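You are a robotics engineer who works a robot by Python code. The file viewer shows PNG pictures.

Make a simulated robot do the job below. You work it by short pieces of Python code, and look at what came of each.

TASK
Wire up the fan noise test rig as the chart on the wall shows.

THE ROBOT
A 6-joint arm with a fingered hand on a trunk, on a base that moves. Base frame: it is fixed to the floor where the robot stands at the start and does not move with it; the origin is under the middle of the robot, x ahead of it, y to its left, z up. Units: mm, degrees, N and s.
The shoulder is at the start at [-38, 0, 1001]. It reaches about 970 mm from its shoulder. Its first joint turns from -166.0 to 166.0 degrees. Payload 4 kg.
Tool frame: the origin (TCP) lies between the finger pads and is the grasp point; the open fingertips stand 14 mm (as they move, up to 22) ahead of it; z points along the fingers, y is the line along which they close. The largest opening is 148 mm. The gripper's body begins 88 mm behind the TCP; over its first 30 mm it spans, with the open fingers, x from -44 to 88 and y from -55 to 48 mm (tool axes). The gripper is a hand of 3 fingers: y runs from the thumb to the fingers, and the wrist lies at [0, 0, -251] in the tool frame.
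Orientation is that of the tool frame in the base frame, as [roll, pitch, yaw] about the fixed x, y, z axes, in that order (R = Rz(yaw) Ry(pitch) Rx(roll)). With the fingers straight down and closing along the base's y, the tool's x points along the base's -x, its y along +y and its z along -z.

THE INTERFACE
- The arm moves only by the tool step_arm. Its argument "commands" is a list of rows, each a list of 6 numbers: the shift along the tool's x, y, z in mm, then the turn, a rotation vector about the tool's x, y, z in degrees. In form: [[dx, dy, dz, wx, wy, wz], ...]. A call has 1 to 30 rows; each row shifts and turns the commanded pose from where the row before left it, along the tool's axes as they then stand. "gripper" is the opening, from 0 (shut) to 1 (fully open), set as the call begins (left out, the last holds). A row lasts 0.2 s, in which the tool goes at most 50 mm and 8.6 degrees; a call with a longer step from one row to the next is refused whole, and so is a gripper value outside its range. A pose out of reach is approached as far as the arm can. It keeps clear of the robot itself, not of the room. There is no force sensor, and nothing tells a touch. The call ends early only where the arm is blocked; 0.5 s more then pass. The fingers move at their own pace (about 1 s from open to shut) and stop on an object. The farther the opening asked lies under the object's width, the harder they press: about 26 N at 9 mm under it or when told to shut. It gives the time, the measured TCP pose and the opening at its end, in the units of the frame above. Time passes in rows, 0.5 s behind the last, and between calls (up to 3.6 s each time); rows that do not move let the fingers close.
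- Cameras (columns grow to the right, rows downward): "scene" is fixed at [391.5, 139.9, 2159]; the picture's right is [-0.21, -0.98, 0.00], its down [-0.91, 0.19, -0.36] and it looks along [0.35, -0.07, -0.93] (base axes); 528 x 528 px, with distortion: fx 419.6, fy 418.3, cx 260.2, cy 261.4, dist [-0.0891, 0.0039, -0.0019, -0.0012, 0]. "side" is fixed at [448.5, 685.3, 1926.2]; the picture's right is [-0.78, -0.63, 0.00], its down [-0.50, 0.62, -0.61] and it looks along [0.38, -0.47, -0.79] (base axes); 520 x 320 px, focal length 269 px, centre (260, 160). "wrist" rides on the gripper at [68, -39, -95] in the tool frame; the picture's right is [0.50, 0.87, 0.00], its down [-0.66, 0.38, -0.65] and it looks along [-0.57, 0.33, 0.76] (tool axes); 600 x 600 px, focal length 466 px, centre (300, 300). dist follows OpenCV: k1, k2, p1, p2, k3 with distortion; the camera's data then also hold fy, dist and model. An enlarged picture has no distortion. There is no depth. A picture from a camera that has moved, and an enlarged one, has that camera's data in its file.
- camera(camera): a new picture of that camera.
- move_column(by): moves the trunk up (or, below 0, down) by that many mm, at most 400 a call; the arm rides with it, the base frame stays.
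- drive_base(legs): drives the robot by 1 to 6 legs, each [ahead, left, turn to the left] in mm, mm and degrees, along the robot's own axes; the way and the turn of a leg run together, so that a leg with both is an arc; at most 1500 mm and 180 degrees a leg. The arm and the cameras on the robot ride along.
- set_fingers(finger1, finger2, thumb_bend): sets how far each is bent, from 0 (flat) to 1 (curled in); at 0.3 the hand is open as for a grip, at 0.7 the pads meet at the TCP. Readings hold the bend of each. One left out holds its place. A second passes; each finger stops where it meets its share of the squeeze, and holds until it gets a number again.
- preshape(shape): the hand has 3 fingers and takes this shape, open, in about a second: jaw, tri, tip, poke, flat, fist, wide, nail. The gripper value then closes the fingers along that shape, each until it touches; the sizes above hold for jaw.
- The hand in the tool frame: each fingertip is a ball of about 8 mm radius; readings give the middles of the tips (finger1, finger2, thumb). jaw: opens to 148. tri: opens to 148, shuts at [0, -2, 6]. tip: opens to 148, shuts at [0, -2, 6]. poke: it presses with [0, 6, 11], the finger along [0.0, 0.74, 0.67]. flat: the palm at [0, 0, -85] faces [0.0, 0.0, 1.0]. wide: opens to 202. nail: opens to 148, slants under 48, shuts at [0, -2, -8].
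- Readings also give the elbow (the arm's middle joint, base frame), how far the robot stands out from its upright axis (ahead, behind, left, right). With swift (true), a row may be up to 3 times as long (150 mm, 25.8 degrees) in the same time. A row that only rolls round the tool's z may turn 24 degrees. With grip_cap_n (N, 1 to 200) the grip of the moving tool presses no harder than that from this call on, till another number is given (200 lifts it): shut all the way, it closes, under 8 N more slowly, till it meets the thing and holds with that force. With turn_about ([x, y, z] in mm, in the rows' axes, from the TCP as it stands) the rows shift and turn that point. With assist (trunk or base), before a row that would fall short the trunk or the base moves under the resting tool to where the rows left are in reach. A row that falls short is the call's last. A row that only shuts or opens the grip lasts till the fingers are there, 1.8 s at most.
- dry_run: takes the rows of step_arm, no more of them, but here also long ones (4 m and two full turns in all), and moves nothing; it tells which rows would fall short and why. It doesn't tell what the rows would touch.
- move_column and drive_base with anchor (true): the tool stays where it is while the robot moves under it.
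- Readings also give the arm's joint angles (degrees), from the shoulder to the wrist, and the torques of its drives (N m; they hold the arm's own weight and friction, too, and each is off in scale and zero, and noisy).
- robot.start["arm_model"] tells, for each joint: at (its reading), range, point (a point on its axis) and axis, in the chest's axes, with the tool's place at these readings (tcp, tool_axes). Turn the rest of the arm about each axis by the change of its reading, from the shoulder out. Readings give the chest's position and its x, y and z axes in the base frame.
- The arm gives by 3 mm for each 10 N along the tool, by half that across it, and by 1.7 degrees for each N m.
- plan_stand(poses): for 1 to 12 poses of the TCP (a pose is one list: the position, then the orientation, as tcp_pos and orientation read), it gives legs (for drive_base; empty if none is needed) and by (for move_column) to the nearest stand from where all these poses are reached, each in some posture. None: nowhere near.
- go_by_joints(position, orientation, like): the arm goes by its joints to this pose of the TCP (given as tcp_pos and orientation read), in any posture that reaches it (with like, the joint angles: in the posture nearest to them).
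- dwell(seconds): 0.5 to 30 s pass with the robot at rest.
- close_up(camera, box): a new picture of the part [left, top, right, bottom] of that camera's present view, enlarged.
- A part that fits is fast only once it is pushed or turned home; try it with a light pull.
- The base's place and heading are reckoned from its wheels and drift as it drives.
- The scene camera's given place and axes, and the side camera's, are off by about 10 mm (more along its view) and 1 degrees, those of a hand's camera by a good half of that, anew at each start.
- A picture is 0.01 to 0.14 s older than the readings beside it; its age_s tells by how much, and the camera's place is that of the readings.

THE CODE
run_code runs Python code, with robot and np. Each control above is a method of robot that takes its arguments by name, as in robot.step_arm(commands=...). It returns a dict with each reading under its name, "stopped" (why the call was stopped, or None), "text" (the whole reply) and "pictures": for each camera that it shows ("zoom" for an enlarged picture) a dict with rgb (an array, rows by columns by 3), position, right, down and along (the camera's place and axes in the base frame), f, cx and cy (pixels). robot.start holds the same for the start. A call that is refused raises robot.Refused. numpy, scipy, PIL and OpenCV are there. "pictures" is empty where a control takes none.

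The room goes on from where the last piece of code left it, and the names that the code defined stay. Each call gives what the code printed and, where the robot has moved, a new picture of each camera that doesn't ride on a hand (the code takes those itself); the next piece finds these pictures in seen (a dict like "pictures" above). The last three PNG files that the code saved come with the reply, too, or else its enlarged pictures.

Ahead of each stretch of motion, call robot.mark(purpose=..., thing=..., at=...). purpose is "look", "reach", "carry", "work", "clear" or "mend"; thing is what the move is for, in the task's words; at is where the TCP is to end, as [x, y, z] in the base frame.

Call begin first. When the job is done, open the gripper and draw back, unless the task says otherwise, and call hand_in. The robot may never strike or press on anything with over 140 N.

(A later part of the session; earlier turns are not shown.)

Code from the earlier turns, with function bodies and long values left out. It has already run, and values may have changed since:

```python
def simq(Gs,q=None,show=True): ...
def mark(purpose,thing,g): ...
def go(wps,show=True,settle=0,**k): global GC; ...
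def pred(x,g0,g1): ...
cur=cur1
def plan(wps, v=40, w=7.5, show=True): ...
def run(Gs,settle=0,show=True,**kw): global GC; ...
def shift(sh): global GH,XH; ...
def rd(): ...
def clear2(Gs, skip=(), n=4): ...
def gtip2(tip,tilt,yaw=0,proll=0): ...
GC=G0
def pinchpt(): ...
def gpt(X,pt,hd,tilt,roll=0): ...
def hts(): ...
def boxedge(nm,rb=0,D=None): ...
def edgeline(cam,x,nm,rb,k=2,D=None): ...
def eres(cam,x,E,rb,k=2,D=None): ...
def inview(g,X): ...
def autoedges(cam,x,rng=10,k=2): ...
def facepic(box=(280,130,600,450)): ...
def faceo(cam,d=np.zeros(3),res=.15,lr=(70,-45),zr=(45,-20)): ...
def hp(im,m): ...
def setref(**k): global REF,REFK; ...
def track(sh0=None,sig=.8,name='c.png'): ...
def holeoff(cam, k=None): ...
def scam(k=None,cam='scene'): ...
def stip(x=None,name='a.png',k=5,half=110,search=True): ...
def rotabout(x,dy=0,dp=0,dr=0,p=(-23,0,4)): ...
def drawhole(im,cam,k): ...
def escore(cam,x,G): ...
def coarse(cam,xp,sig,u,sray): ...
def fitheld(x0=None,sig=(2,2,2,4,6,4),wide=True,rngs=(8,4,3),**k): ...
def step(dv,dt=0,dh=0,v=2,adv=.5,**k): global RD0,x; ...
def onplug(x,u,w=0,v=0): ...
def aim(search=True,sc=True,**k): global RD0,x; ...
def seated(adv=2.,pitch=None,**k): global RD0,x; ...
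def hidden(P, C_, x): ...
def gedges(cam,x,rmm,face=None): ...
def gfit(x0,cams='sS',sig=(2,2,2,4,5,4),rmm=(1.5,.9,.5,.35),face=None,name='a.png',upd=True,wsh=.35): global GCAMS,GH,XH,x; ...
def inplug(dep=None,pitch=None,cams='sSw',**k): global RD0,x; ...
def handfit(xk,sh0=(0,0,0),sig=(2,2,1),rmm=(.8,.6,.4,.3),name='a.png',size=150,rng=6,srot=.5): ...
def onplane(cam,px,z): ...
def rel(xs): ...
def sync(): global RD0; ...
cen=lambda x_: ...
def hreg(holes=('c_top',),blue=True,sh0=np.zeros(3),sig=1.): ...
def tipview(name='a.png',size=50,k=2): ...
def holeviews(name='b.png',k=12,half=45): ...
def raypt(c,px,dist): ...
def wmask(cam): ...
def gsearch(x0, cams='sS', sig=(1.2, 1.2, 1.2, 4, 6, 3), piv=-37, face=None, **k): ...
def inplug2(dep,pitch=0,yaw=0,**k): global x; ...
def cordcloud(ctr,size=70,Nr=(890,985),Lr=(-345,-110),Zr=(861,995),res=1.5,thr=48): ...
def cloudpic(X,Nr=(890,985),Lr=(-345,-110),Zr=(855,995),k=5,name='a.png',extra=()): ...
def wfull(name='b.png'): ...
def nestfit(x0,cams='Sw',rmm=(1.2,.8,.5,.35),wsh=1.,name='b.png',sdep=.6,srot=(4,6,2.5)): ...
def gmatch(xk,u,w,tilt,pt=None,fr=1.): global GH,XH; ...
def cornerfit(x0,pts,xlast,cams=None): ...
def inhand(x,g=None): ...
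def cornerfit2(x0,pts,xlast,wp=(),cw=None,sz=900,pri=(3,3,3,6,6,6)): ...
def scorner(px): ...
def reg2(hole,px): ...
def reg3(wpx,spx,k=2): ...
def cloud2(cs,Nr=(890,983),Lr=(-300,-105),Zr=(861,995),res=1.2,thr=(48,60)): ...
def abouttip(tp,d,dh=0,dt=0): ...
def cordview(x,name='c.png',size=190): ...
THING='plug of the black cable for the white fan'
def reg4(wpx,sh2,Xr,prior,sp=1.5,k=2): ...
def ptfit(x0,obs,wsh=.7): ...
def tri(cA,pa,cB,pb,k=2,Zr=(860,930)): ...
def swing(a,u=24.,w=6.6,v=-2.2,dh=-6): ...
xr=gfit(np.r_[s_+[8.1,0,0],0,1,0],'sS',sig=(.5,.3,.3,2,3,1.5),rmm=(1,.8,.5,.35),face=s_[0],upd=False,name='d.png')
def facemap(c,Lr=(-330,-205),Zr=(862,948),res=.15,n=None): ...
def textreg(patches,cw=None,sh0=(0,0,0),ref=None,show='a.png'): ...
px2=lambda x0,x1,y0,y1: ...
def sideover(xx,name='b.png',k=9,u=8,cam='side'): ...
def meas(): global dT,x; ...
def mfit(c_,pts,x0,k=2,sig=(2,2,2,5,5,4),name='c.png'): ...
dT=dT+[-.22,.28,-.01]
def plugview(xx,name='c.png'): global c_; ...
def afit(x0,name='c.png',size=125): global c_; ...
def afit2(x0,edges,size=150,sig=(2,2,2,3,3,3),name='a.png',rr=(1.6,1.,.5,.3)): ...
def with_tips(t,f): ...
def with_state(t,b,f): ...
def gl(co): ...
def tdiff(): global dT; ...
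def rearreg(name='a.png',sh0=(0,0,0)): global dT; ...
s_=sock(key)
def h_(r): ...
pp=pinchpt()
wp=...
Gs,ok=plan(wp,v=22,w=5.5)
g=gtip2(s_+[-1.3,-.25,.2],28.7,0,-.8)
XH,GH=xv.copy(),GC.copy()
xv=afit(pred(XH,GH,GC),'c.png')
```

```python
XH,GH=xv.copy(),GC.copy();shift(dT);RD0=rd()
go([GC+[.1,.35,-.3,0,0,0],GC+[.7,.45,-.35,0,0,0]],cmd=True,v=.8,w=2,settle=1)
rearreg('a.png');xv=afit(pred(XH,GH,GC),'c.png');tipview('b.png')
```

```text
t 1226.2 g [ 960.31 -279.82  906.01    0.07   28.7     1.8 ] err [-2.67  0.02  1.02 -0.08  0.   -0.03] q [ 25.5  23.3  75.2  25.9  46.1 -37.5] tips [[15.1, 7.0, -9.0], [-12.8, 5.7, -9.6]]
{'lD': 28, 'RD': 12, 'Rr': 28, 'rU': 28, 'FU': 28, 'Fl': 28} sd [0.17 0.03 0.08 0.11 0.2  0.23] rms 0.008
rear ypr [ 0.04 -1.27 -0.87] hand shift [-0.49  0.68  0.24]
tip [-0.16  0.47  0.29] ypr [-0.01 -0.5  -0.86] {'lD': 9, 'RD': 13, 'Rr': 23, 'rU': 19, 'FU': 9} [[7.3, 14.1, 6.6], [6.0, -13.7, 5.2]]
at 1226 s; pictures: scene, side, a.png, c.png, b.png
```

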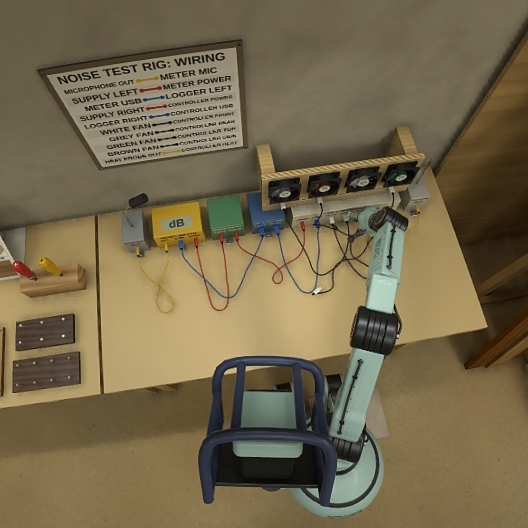

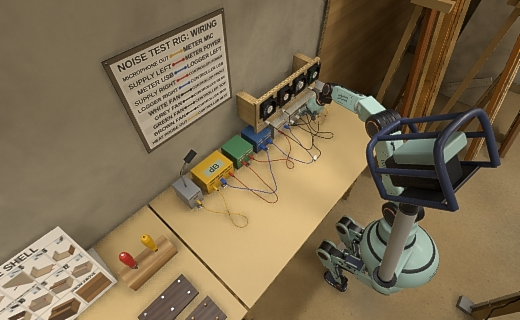

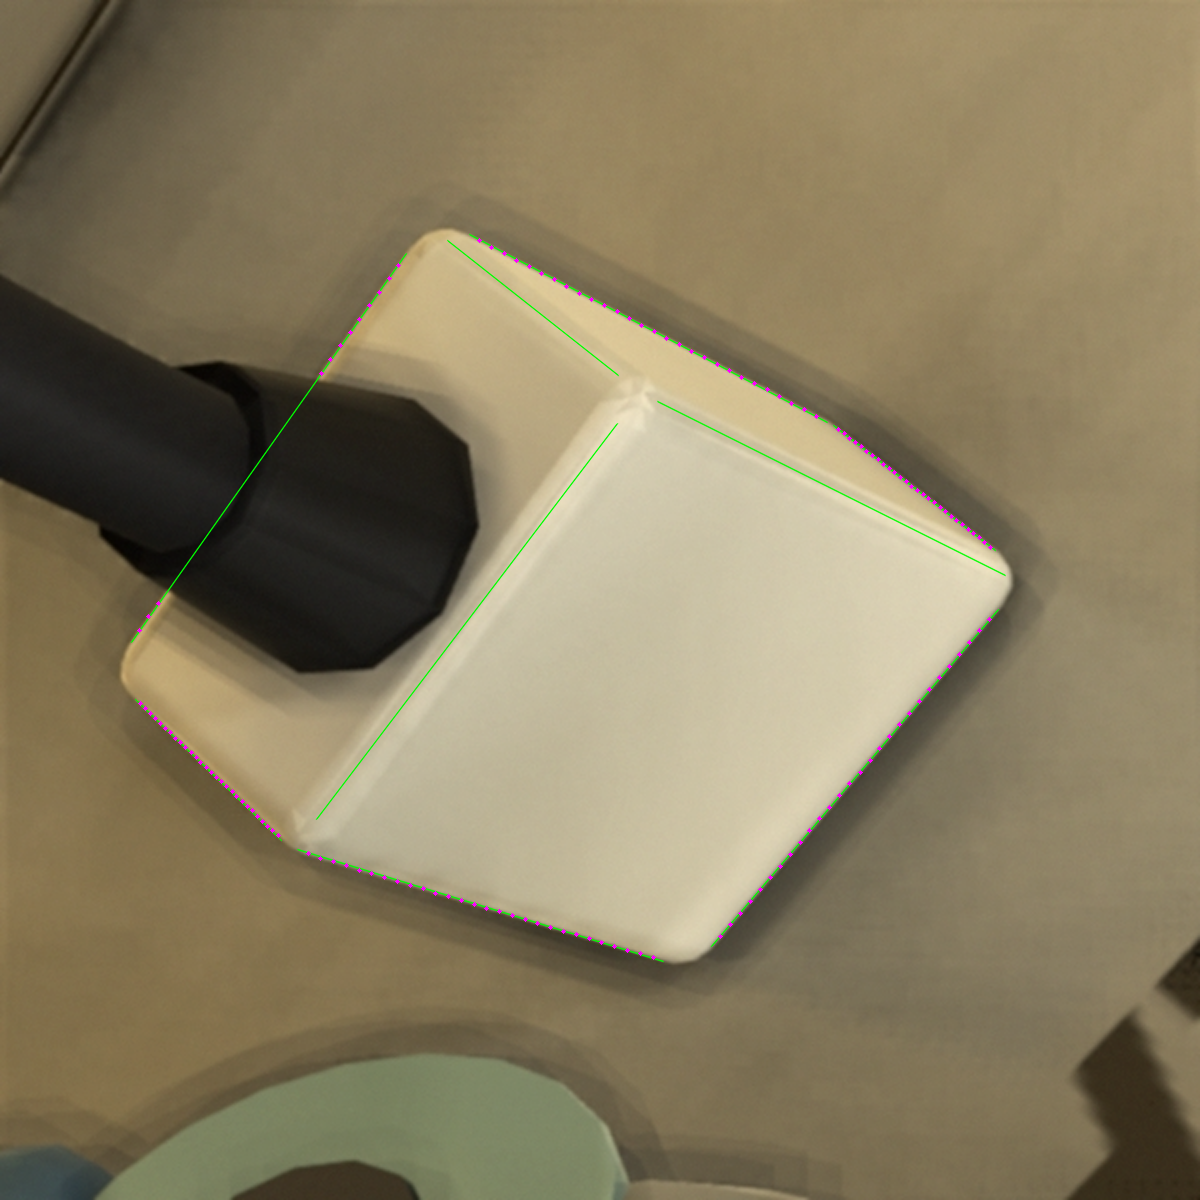

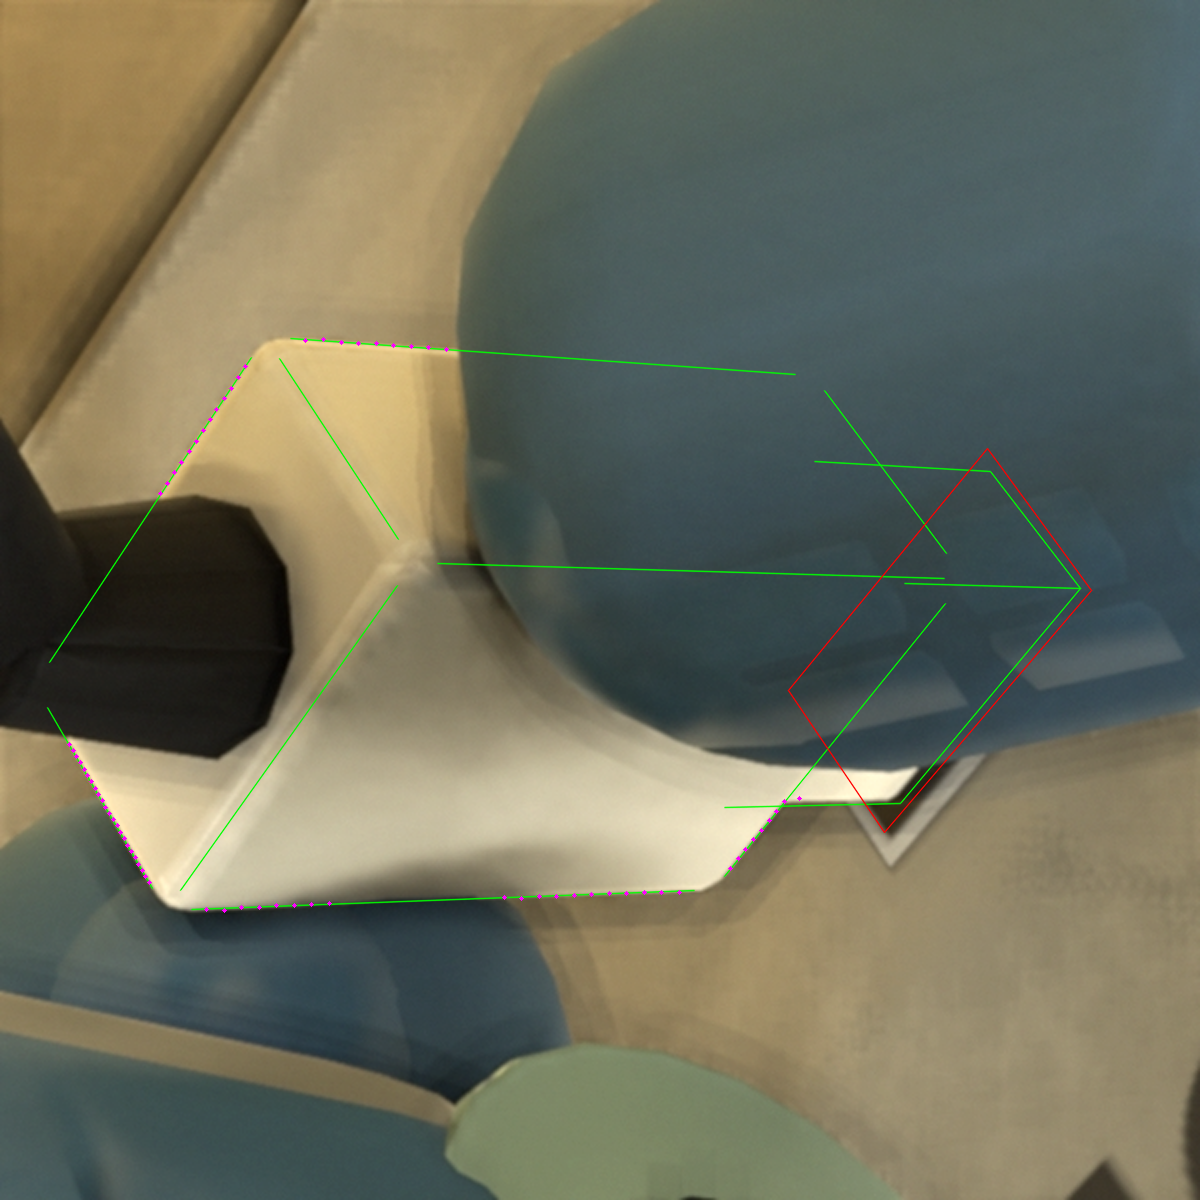

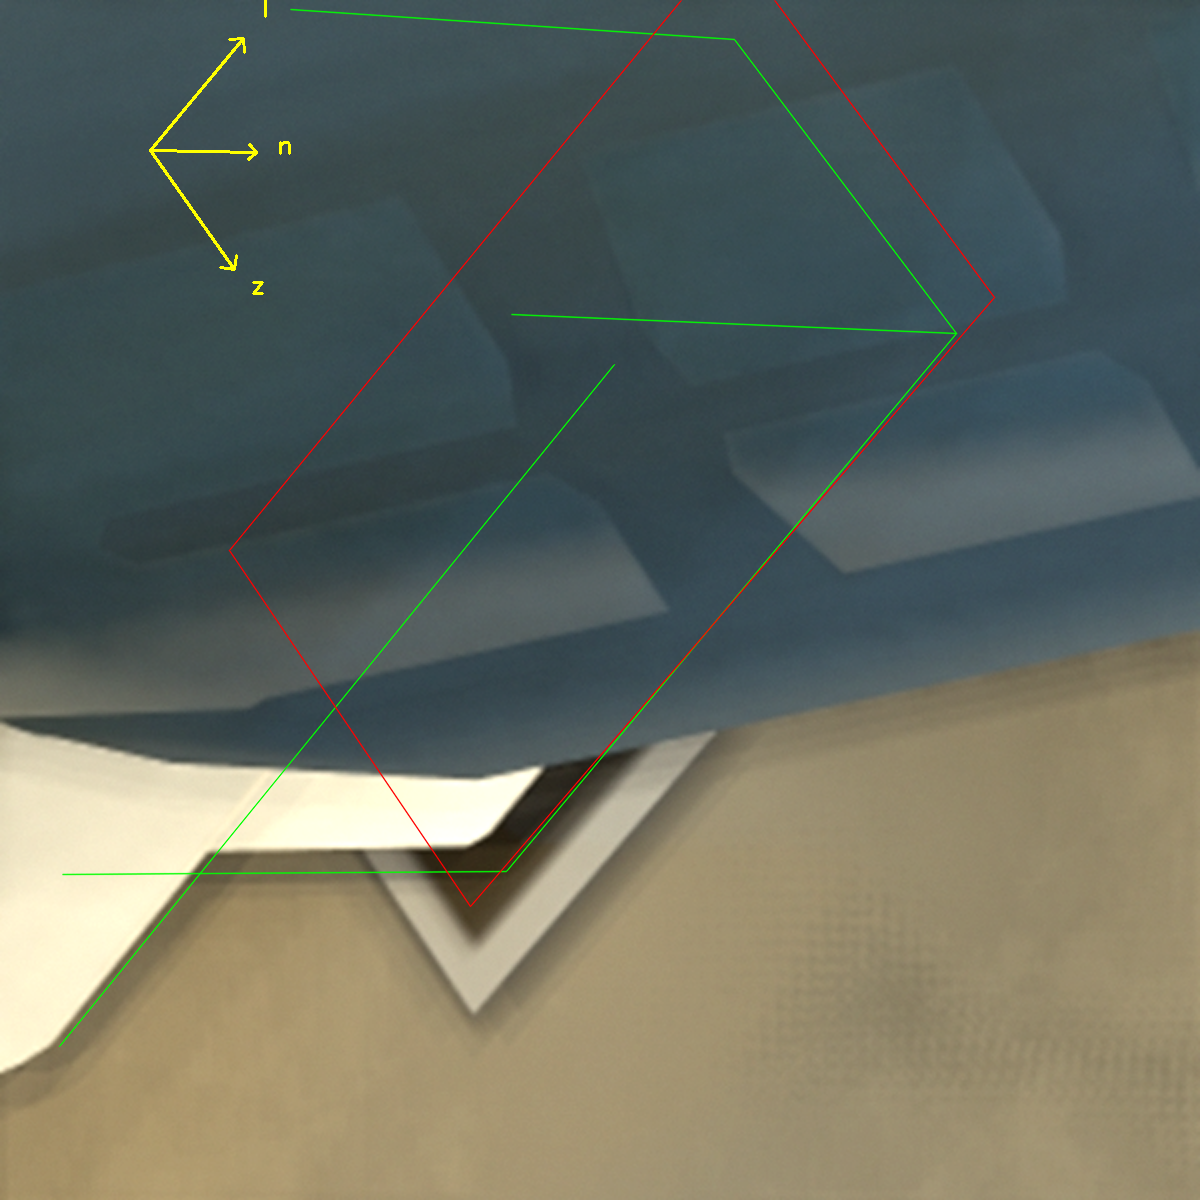

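```python
XH,GH=xv.copy(),GC.copy();shift(dT);RD0=rd()
run(np.array([GC+[.1,-.4,-.1,0,0,0],GC+[.5,-.6,-.15,0,0,0],GC+[1.3,-.6,-.15,0,0,0]]),settle=1)
rearreg('a.png');xv=afit(pred(XH,GH,GC)-[.4,0,0,0,0,0],'c.png');tipview('b.png')
```

```text
t 1227.1 g [ 961.25 -282.75  905.52    0.17   28.8     1.7 ] err [-2.53 -2.99  0.43  0.02  0.1  -0.13] q [ 25.5  23.6  74.6  25.8  46.4 -37.5] tips [[14.3, 5.9, -9.1], [-12.8, 5.7, -9.6]]
{'lD': 28, 'RD': 13, 'Rr': 28, 'rU': 28, 'FU': 28, 'Fl': 28} sd [0.17 0.03 0.08 0.11 0.2  0.23] rms 0.007
rear ypr [ 0.05 -1.29 -0.82] hand shift [ 0.13 -0.8   0.35]
tip [ 0.66 -0.03  0.33] ypr [ 2.29 -0.64 -2.31] {'lD': 10, 'RD': 13, 'Rr': 22, 'rU': 19, 'FU': 9} [[7.4, 13.2, 6.5], [6.0, -13.8, 4.9]]
at 1227 s; pictures: scene, side, a.png, c.png, b.png
```

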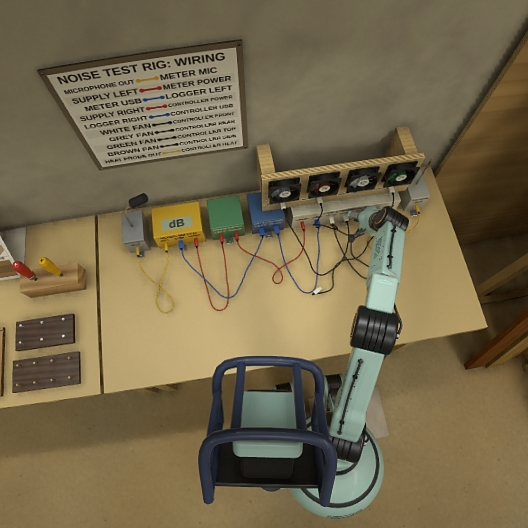

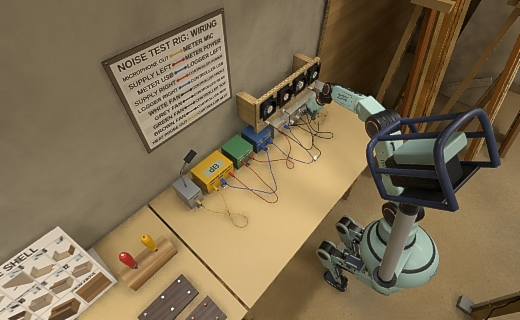

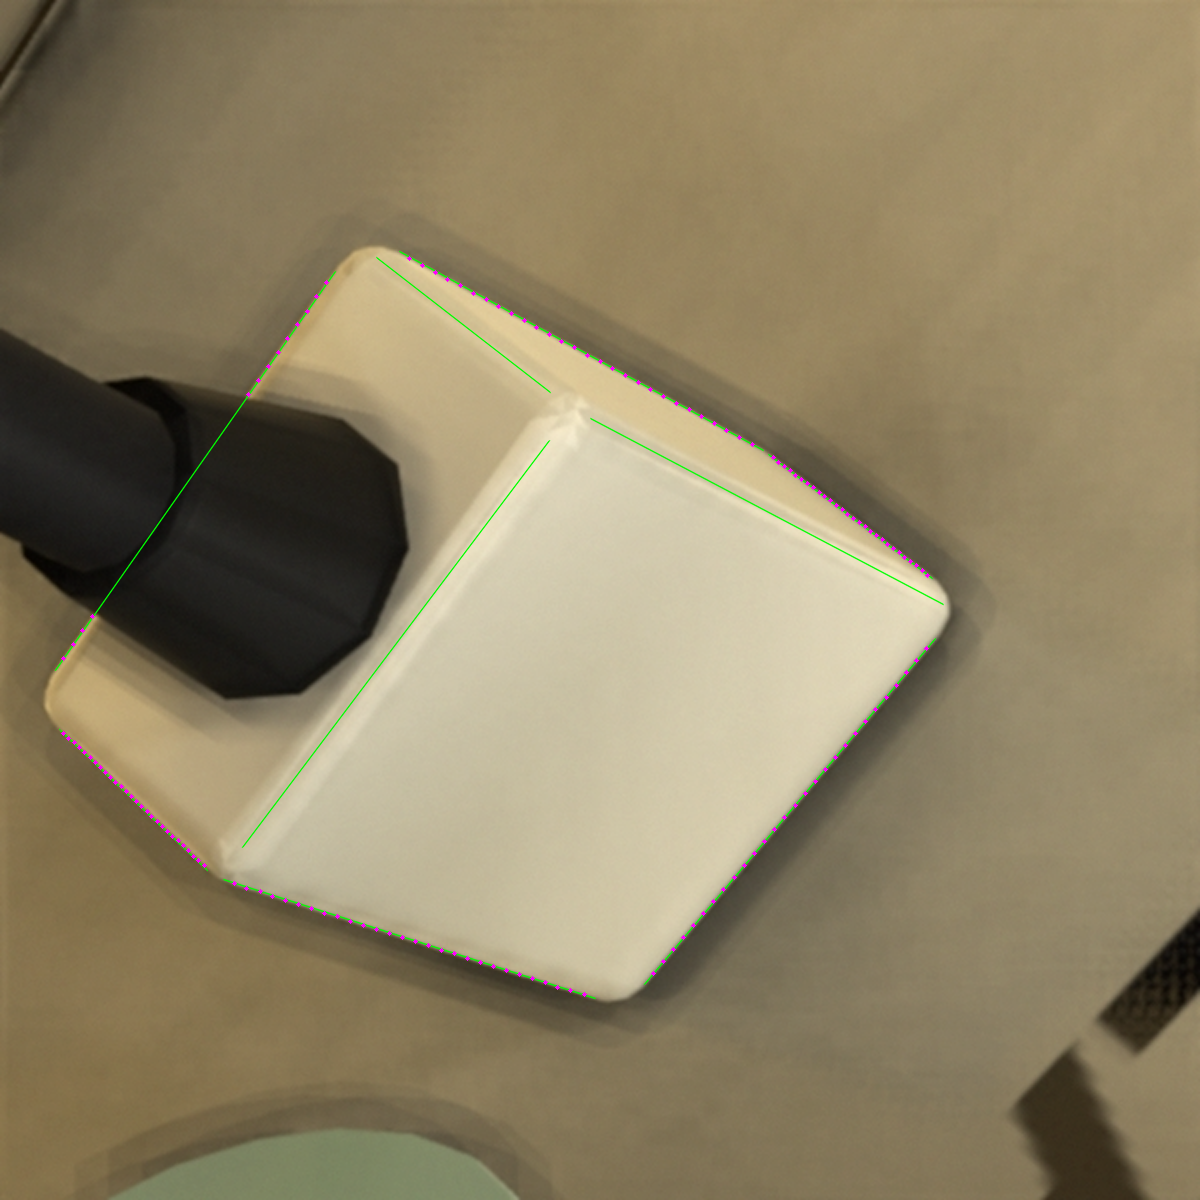

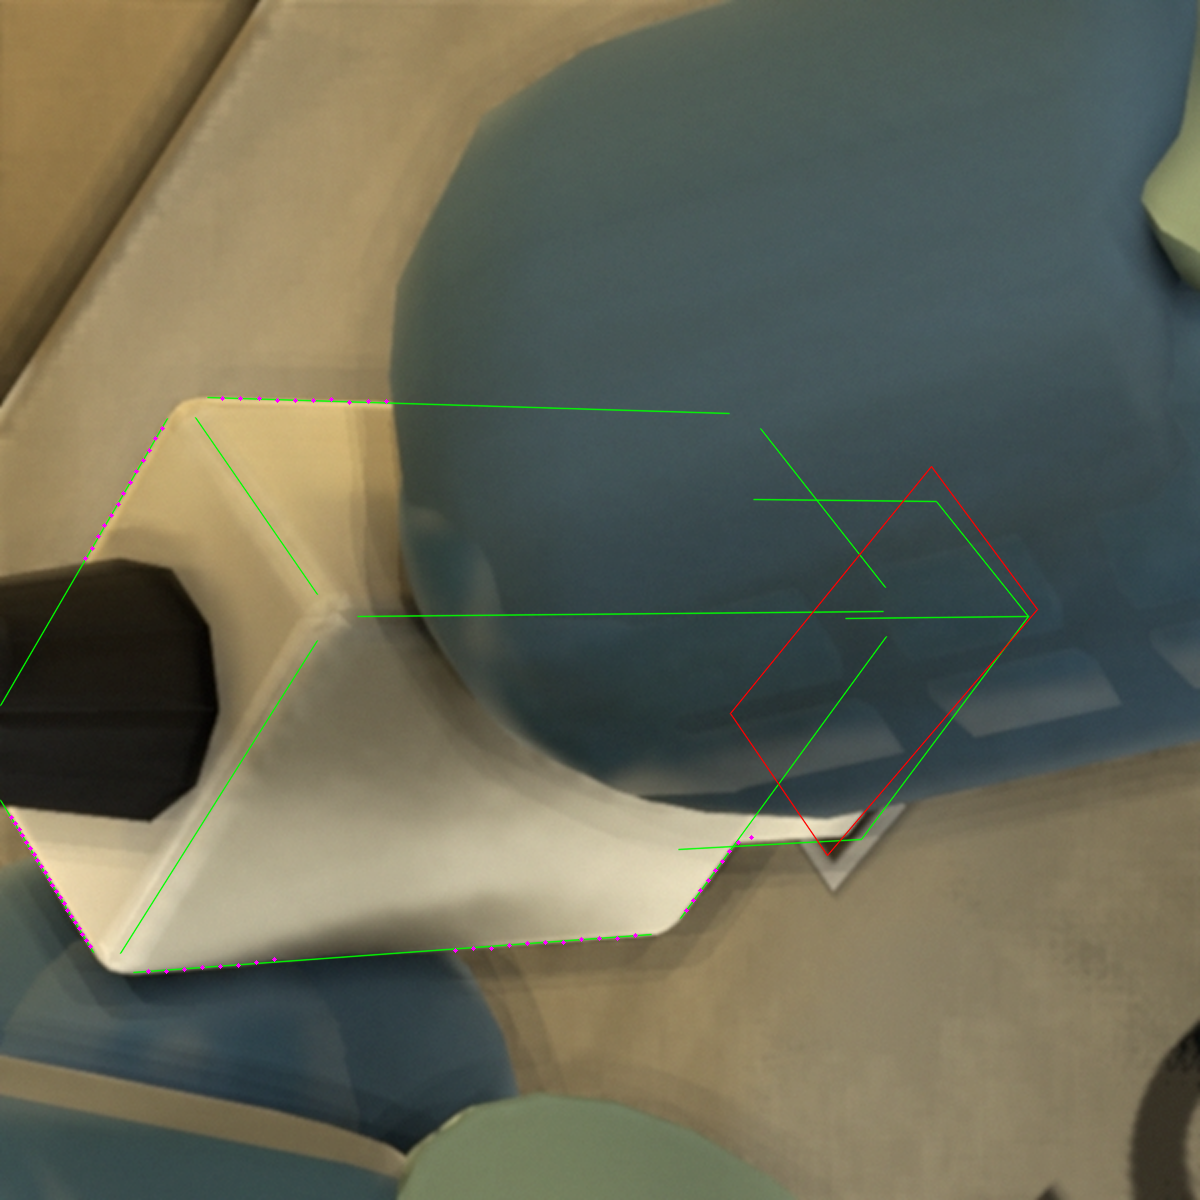

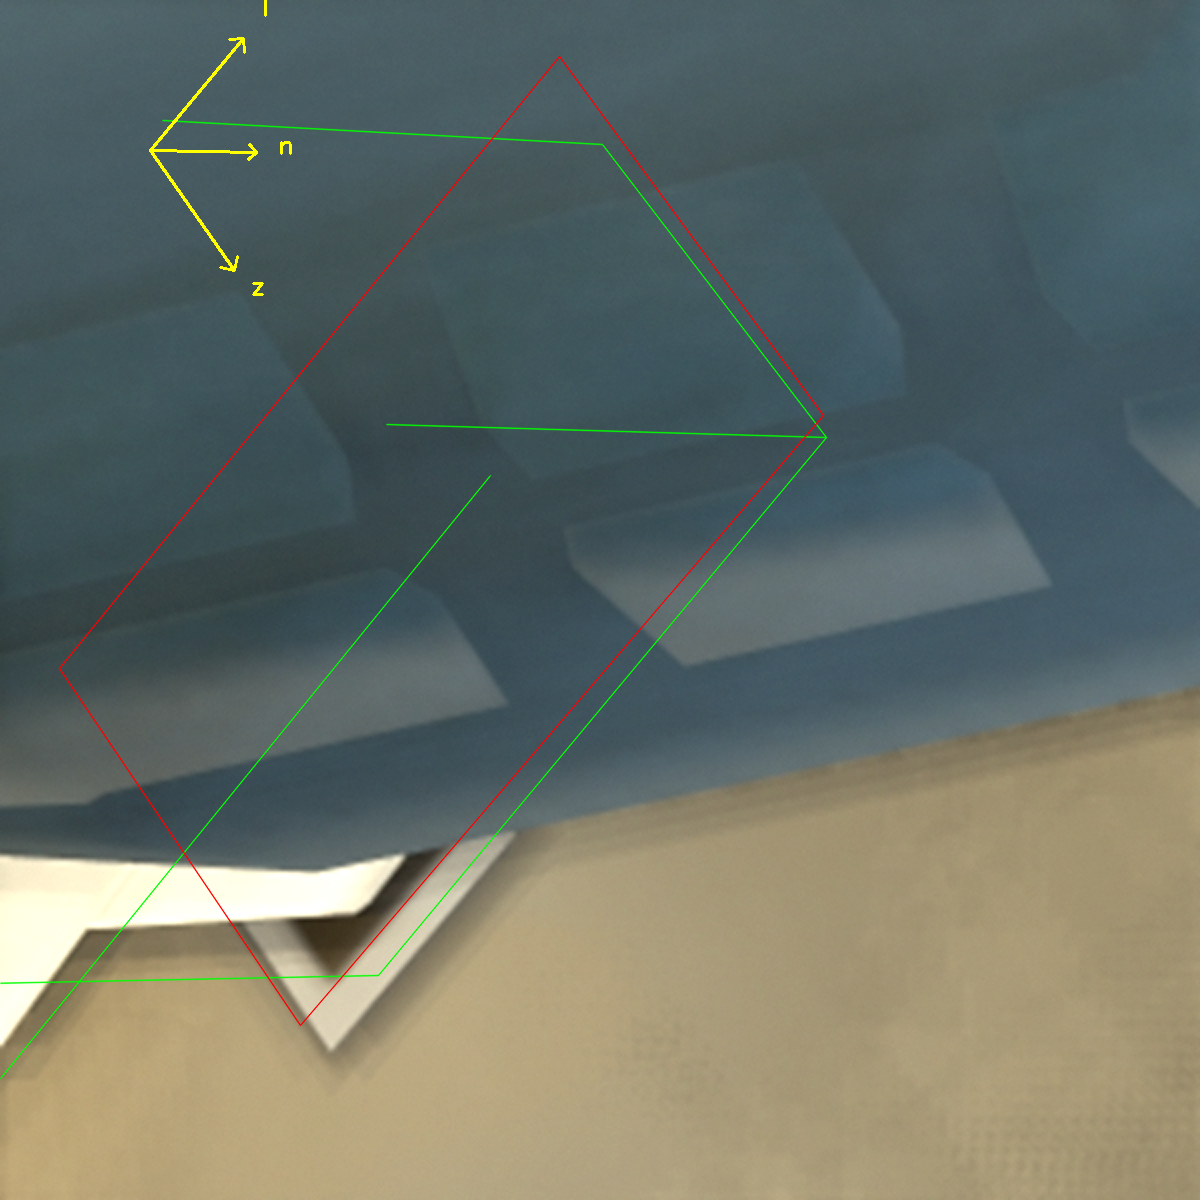

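```python
XH,GH=xv.copy(),GC.copy();shift(dT);RD0=rd();G0=GC.copy()
run(np.array([G0+np.r_[d_,0,0,0] for d_ in ((.8,.4,-.1),(1.8,.8,-.1),(2.8,1.3,-.1),(3.3,1.8,-.1))]),settle=1)
rearreg('a.png');xv=afit(pred(XH,GH,GC)+[-2,-1.8,0,-3,0,0],'c.png');tipview('b.png');print(clear2([GC+np.r_[dT,0,0,0]]),cur['joint torques'])
```

```text
t 1228.2 g [ 964.7  -279.76  905.82    0.17   28.8     1.7 ] err [-2.52 -1.    0.49  0.02  0.1  -0.13] q [ 25.2  23.9  74.   25.4  46.4 -36.9] tips [[14.3, 5.9, -9.1], [-12.3, 4.8, -10.1]]
{'lD': 28, 'RD': 12, 'Rr': 28, 'rU': 28, 'FU': 28, 'Fl': 28} sd [0.16 0.03 0.08 0.12 0.2  0.24] rms 0.008
rear ypr [ 0.03 -1.36 -0.84] hand shift [0.09 0.41 0.01]
tip [1.35 0.11 0.26] ypr [-4.78  1.54  1.15] {'lD': 12, 'RD': 12, 'Rr': 26, 'rU': 16, 'FU': 9} [[8.7, 13.0, 6.5], [9.6, -13.6, 6.6]]
[(3.2, 'device', 'f1dip'), (4.0, 'device', 'f2dip'), (4.7, 'device', 'thtip'), (6.3, 'c_rear', 'f1dip')] [2.47, -20.66, 0.59, -8.29, 0.46, -0.56, 0.09]
at 1228 s; pictures: scene, side, a.png, c.png, b.png
```

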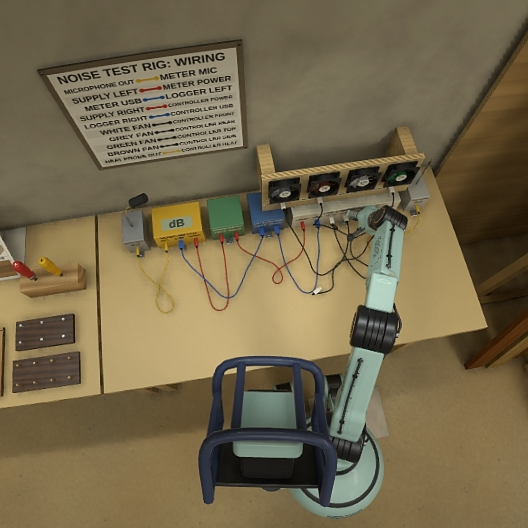

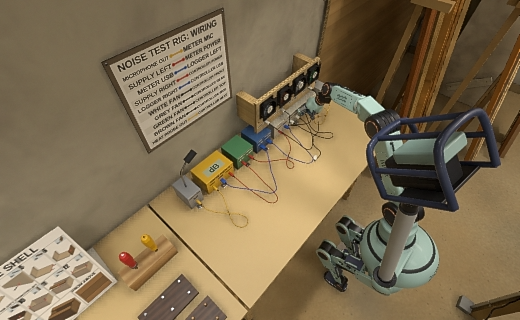

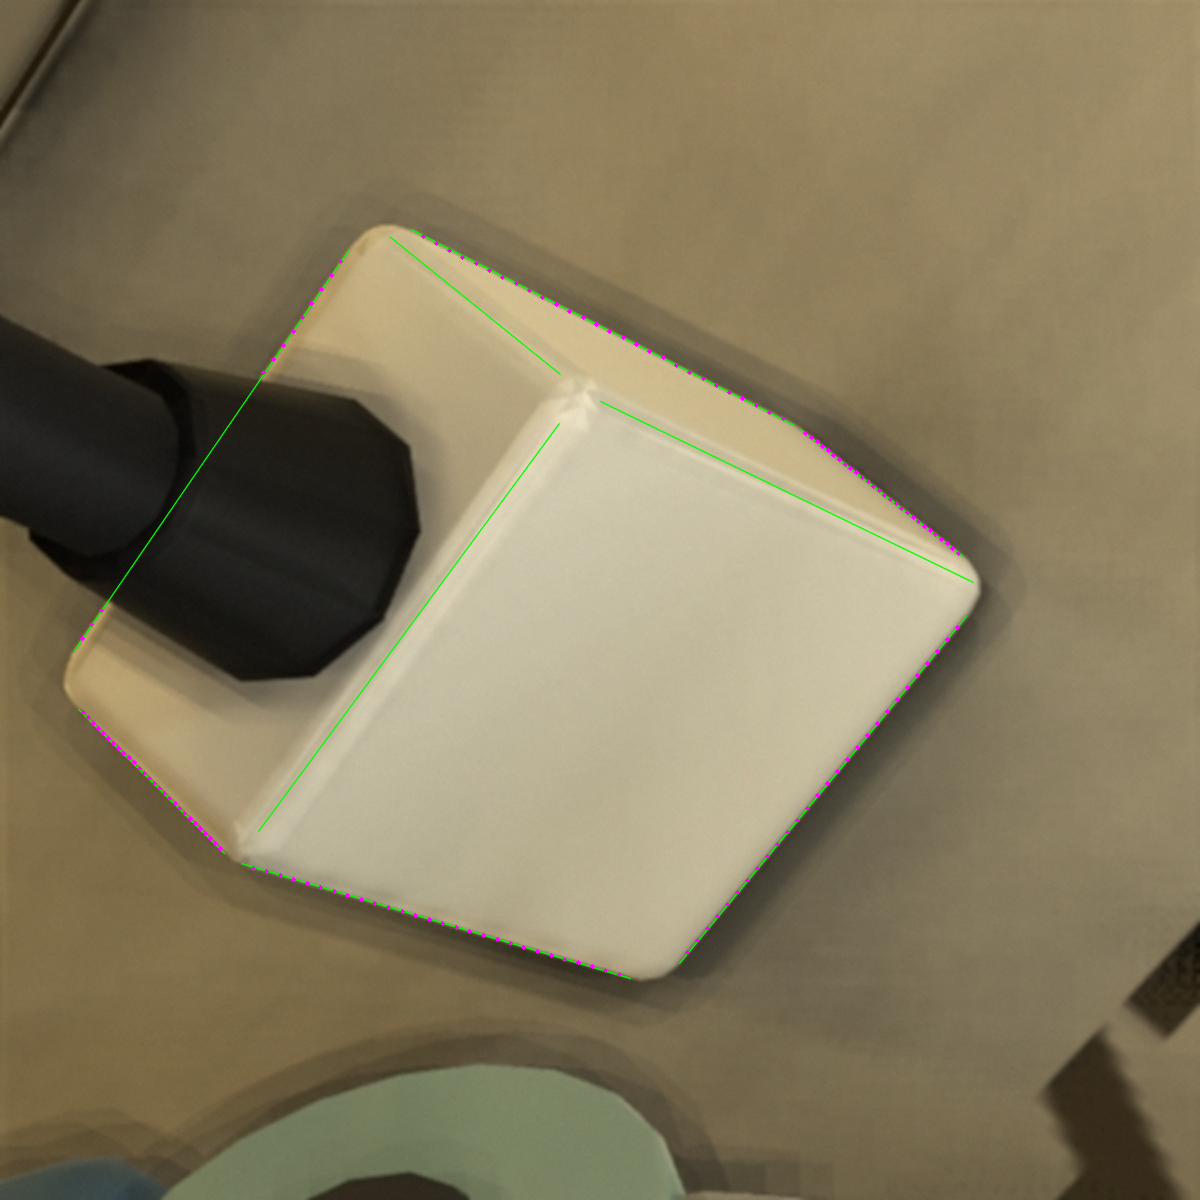

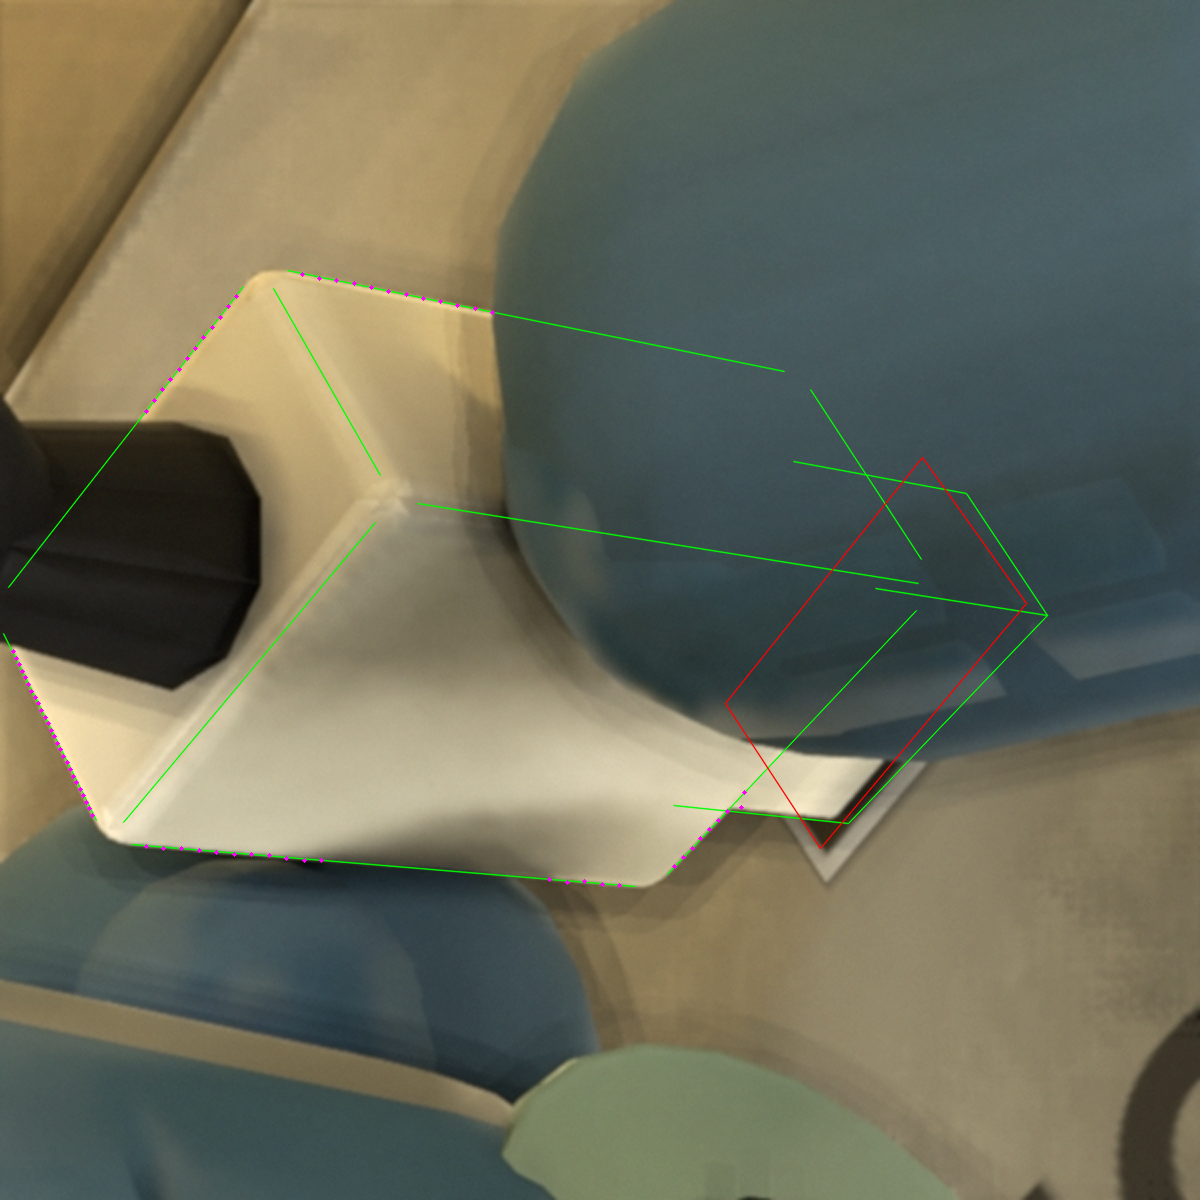

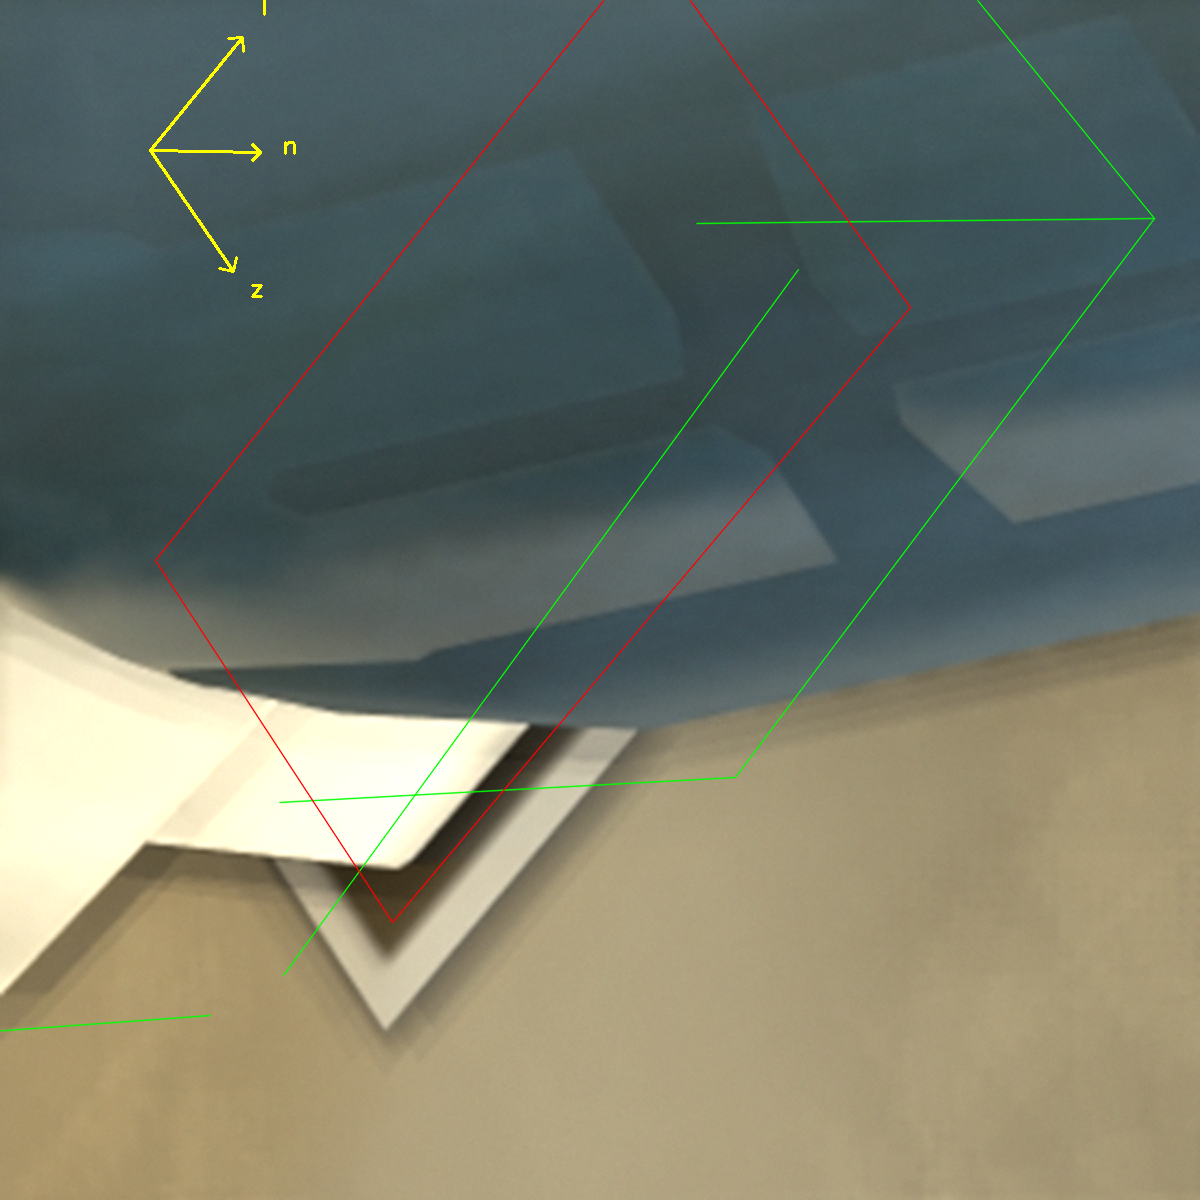

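```python
XH,GH=xv.copy(),GC.copy();shift(dT);RD0=rd();G0=GC.copy()
run(np.array([G0+np.r_[d_,0,0,0] for d_ in ((.3,-.8,.1),(.6,-1.6,.2),(.9,-2.3,.25))]),settle=1)
x0=np.r_[s_+[1.7,-.2,.25],2,1,-1]
rearreg('a.png');xv=afit(x0-np.r_[dT,0,0,0],'c.png');tipview('b.png');print(clear2([GC+np.r_[dT,0,0,0]]),cur['joint torques'])
```

```text
t 1229.1 g [ 964.82 -282.08  904.92    0.17   28.8     1.8 ] err [-3.39 -1.43 -0.68  0.02  0.1  -0.03] q [ 25.3  24.2  73.6  25.5  46.7 -36.9] tips [[14.3, 5.9, -9.1], [-12.3, 4.8, -10.1]]
{'lD': 28, 'RD': 12, 'Rr': 28, 'rU': 28, 'FU': 28, 'Fl': 28} sd [0.16 0.03 0.08 0.12 0.21 0.24] rms 0.008
rear ypr [ 0.04 -1.29 -0.88] hand shift [-0.37  0.72  0.05]
tip [1.48 0.01 0.28] ypr [0.37 1.18 0.11] {'lD': 14, 'RD': 12, 'Rr': 15, 'rU': 16, 'FU': 9} [[10.3, 13.3, 6.9], [8.8, -13.3, 6.5]]
[(2.7, 'device', 'f1dip'), (3.5, 'device', 'f2dip'), (4.2, 'device', 'thtip'), (5.4, 'c_side', 'f2dip')] [3.28, -21.14, 0.58, -8.22, 0.42, -0.76, 0.09]
at 1229 s; pictures: scene, side, a.png, c.png, b.png
```

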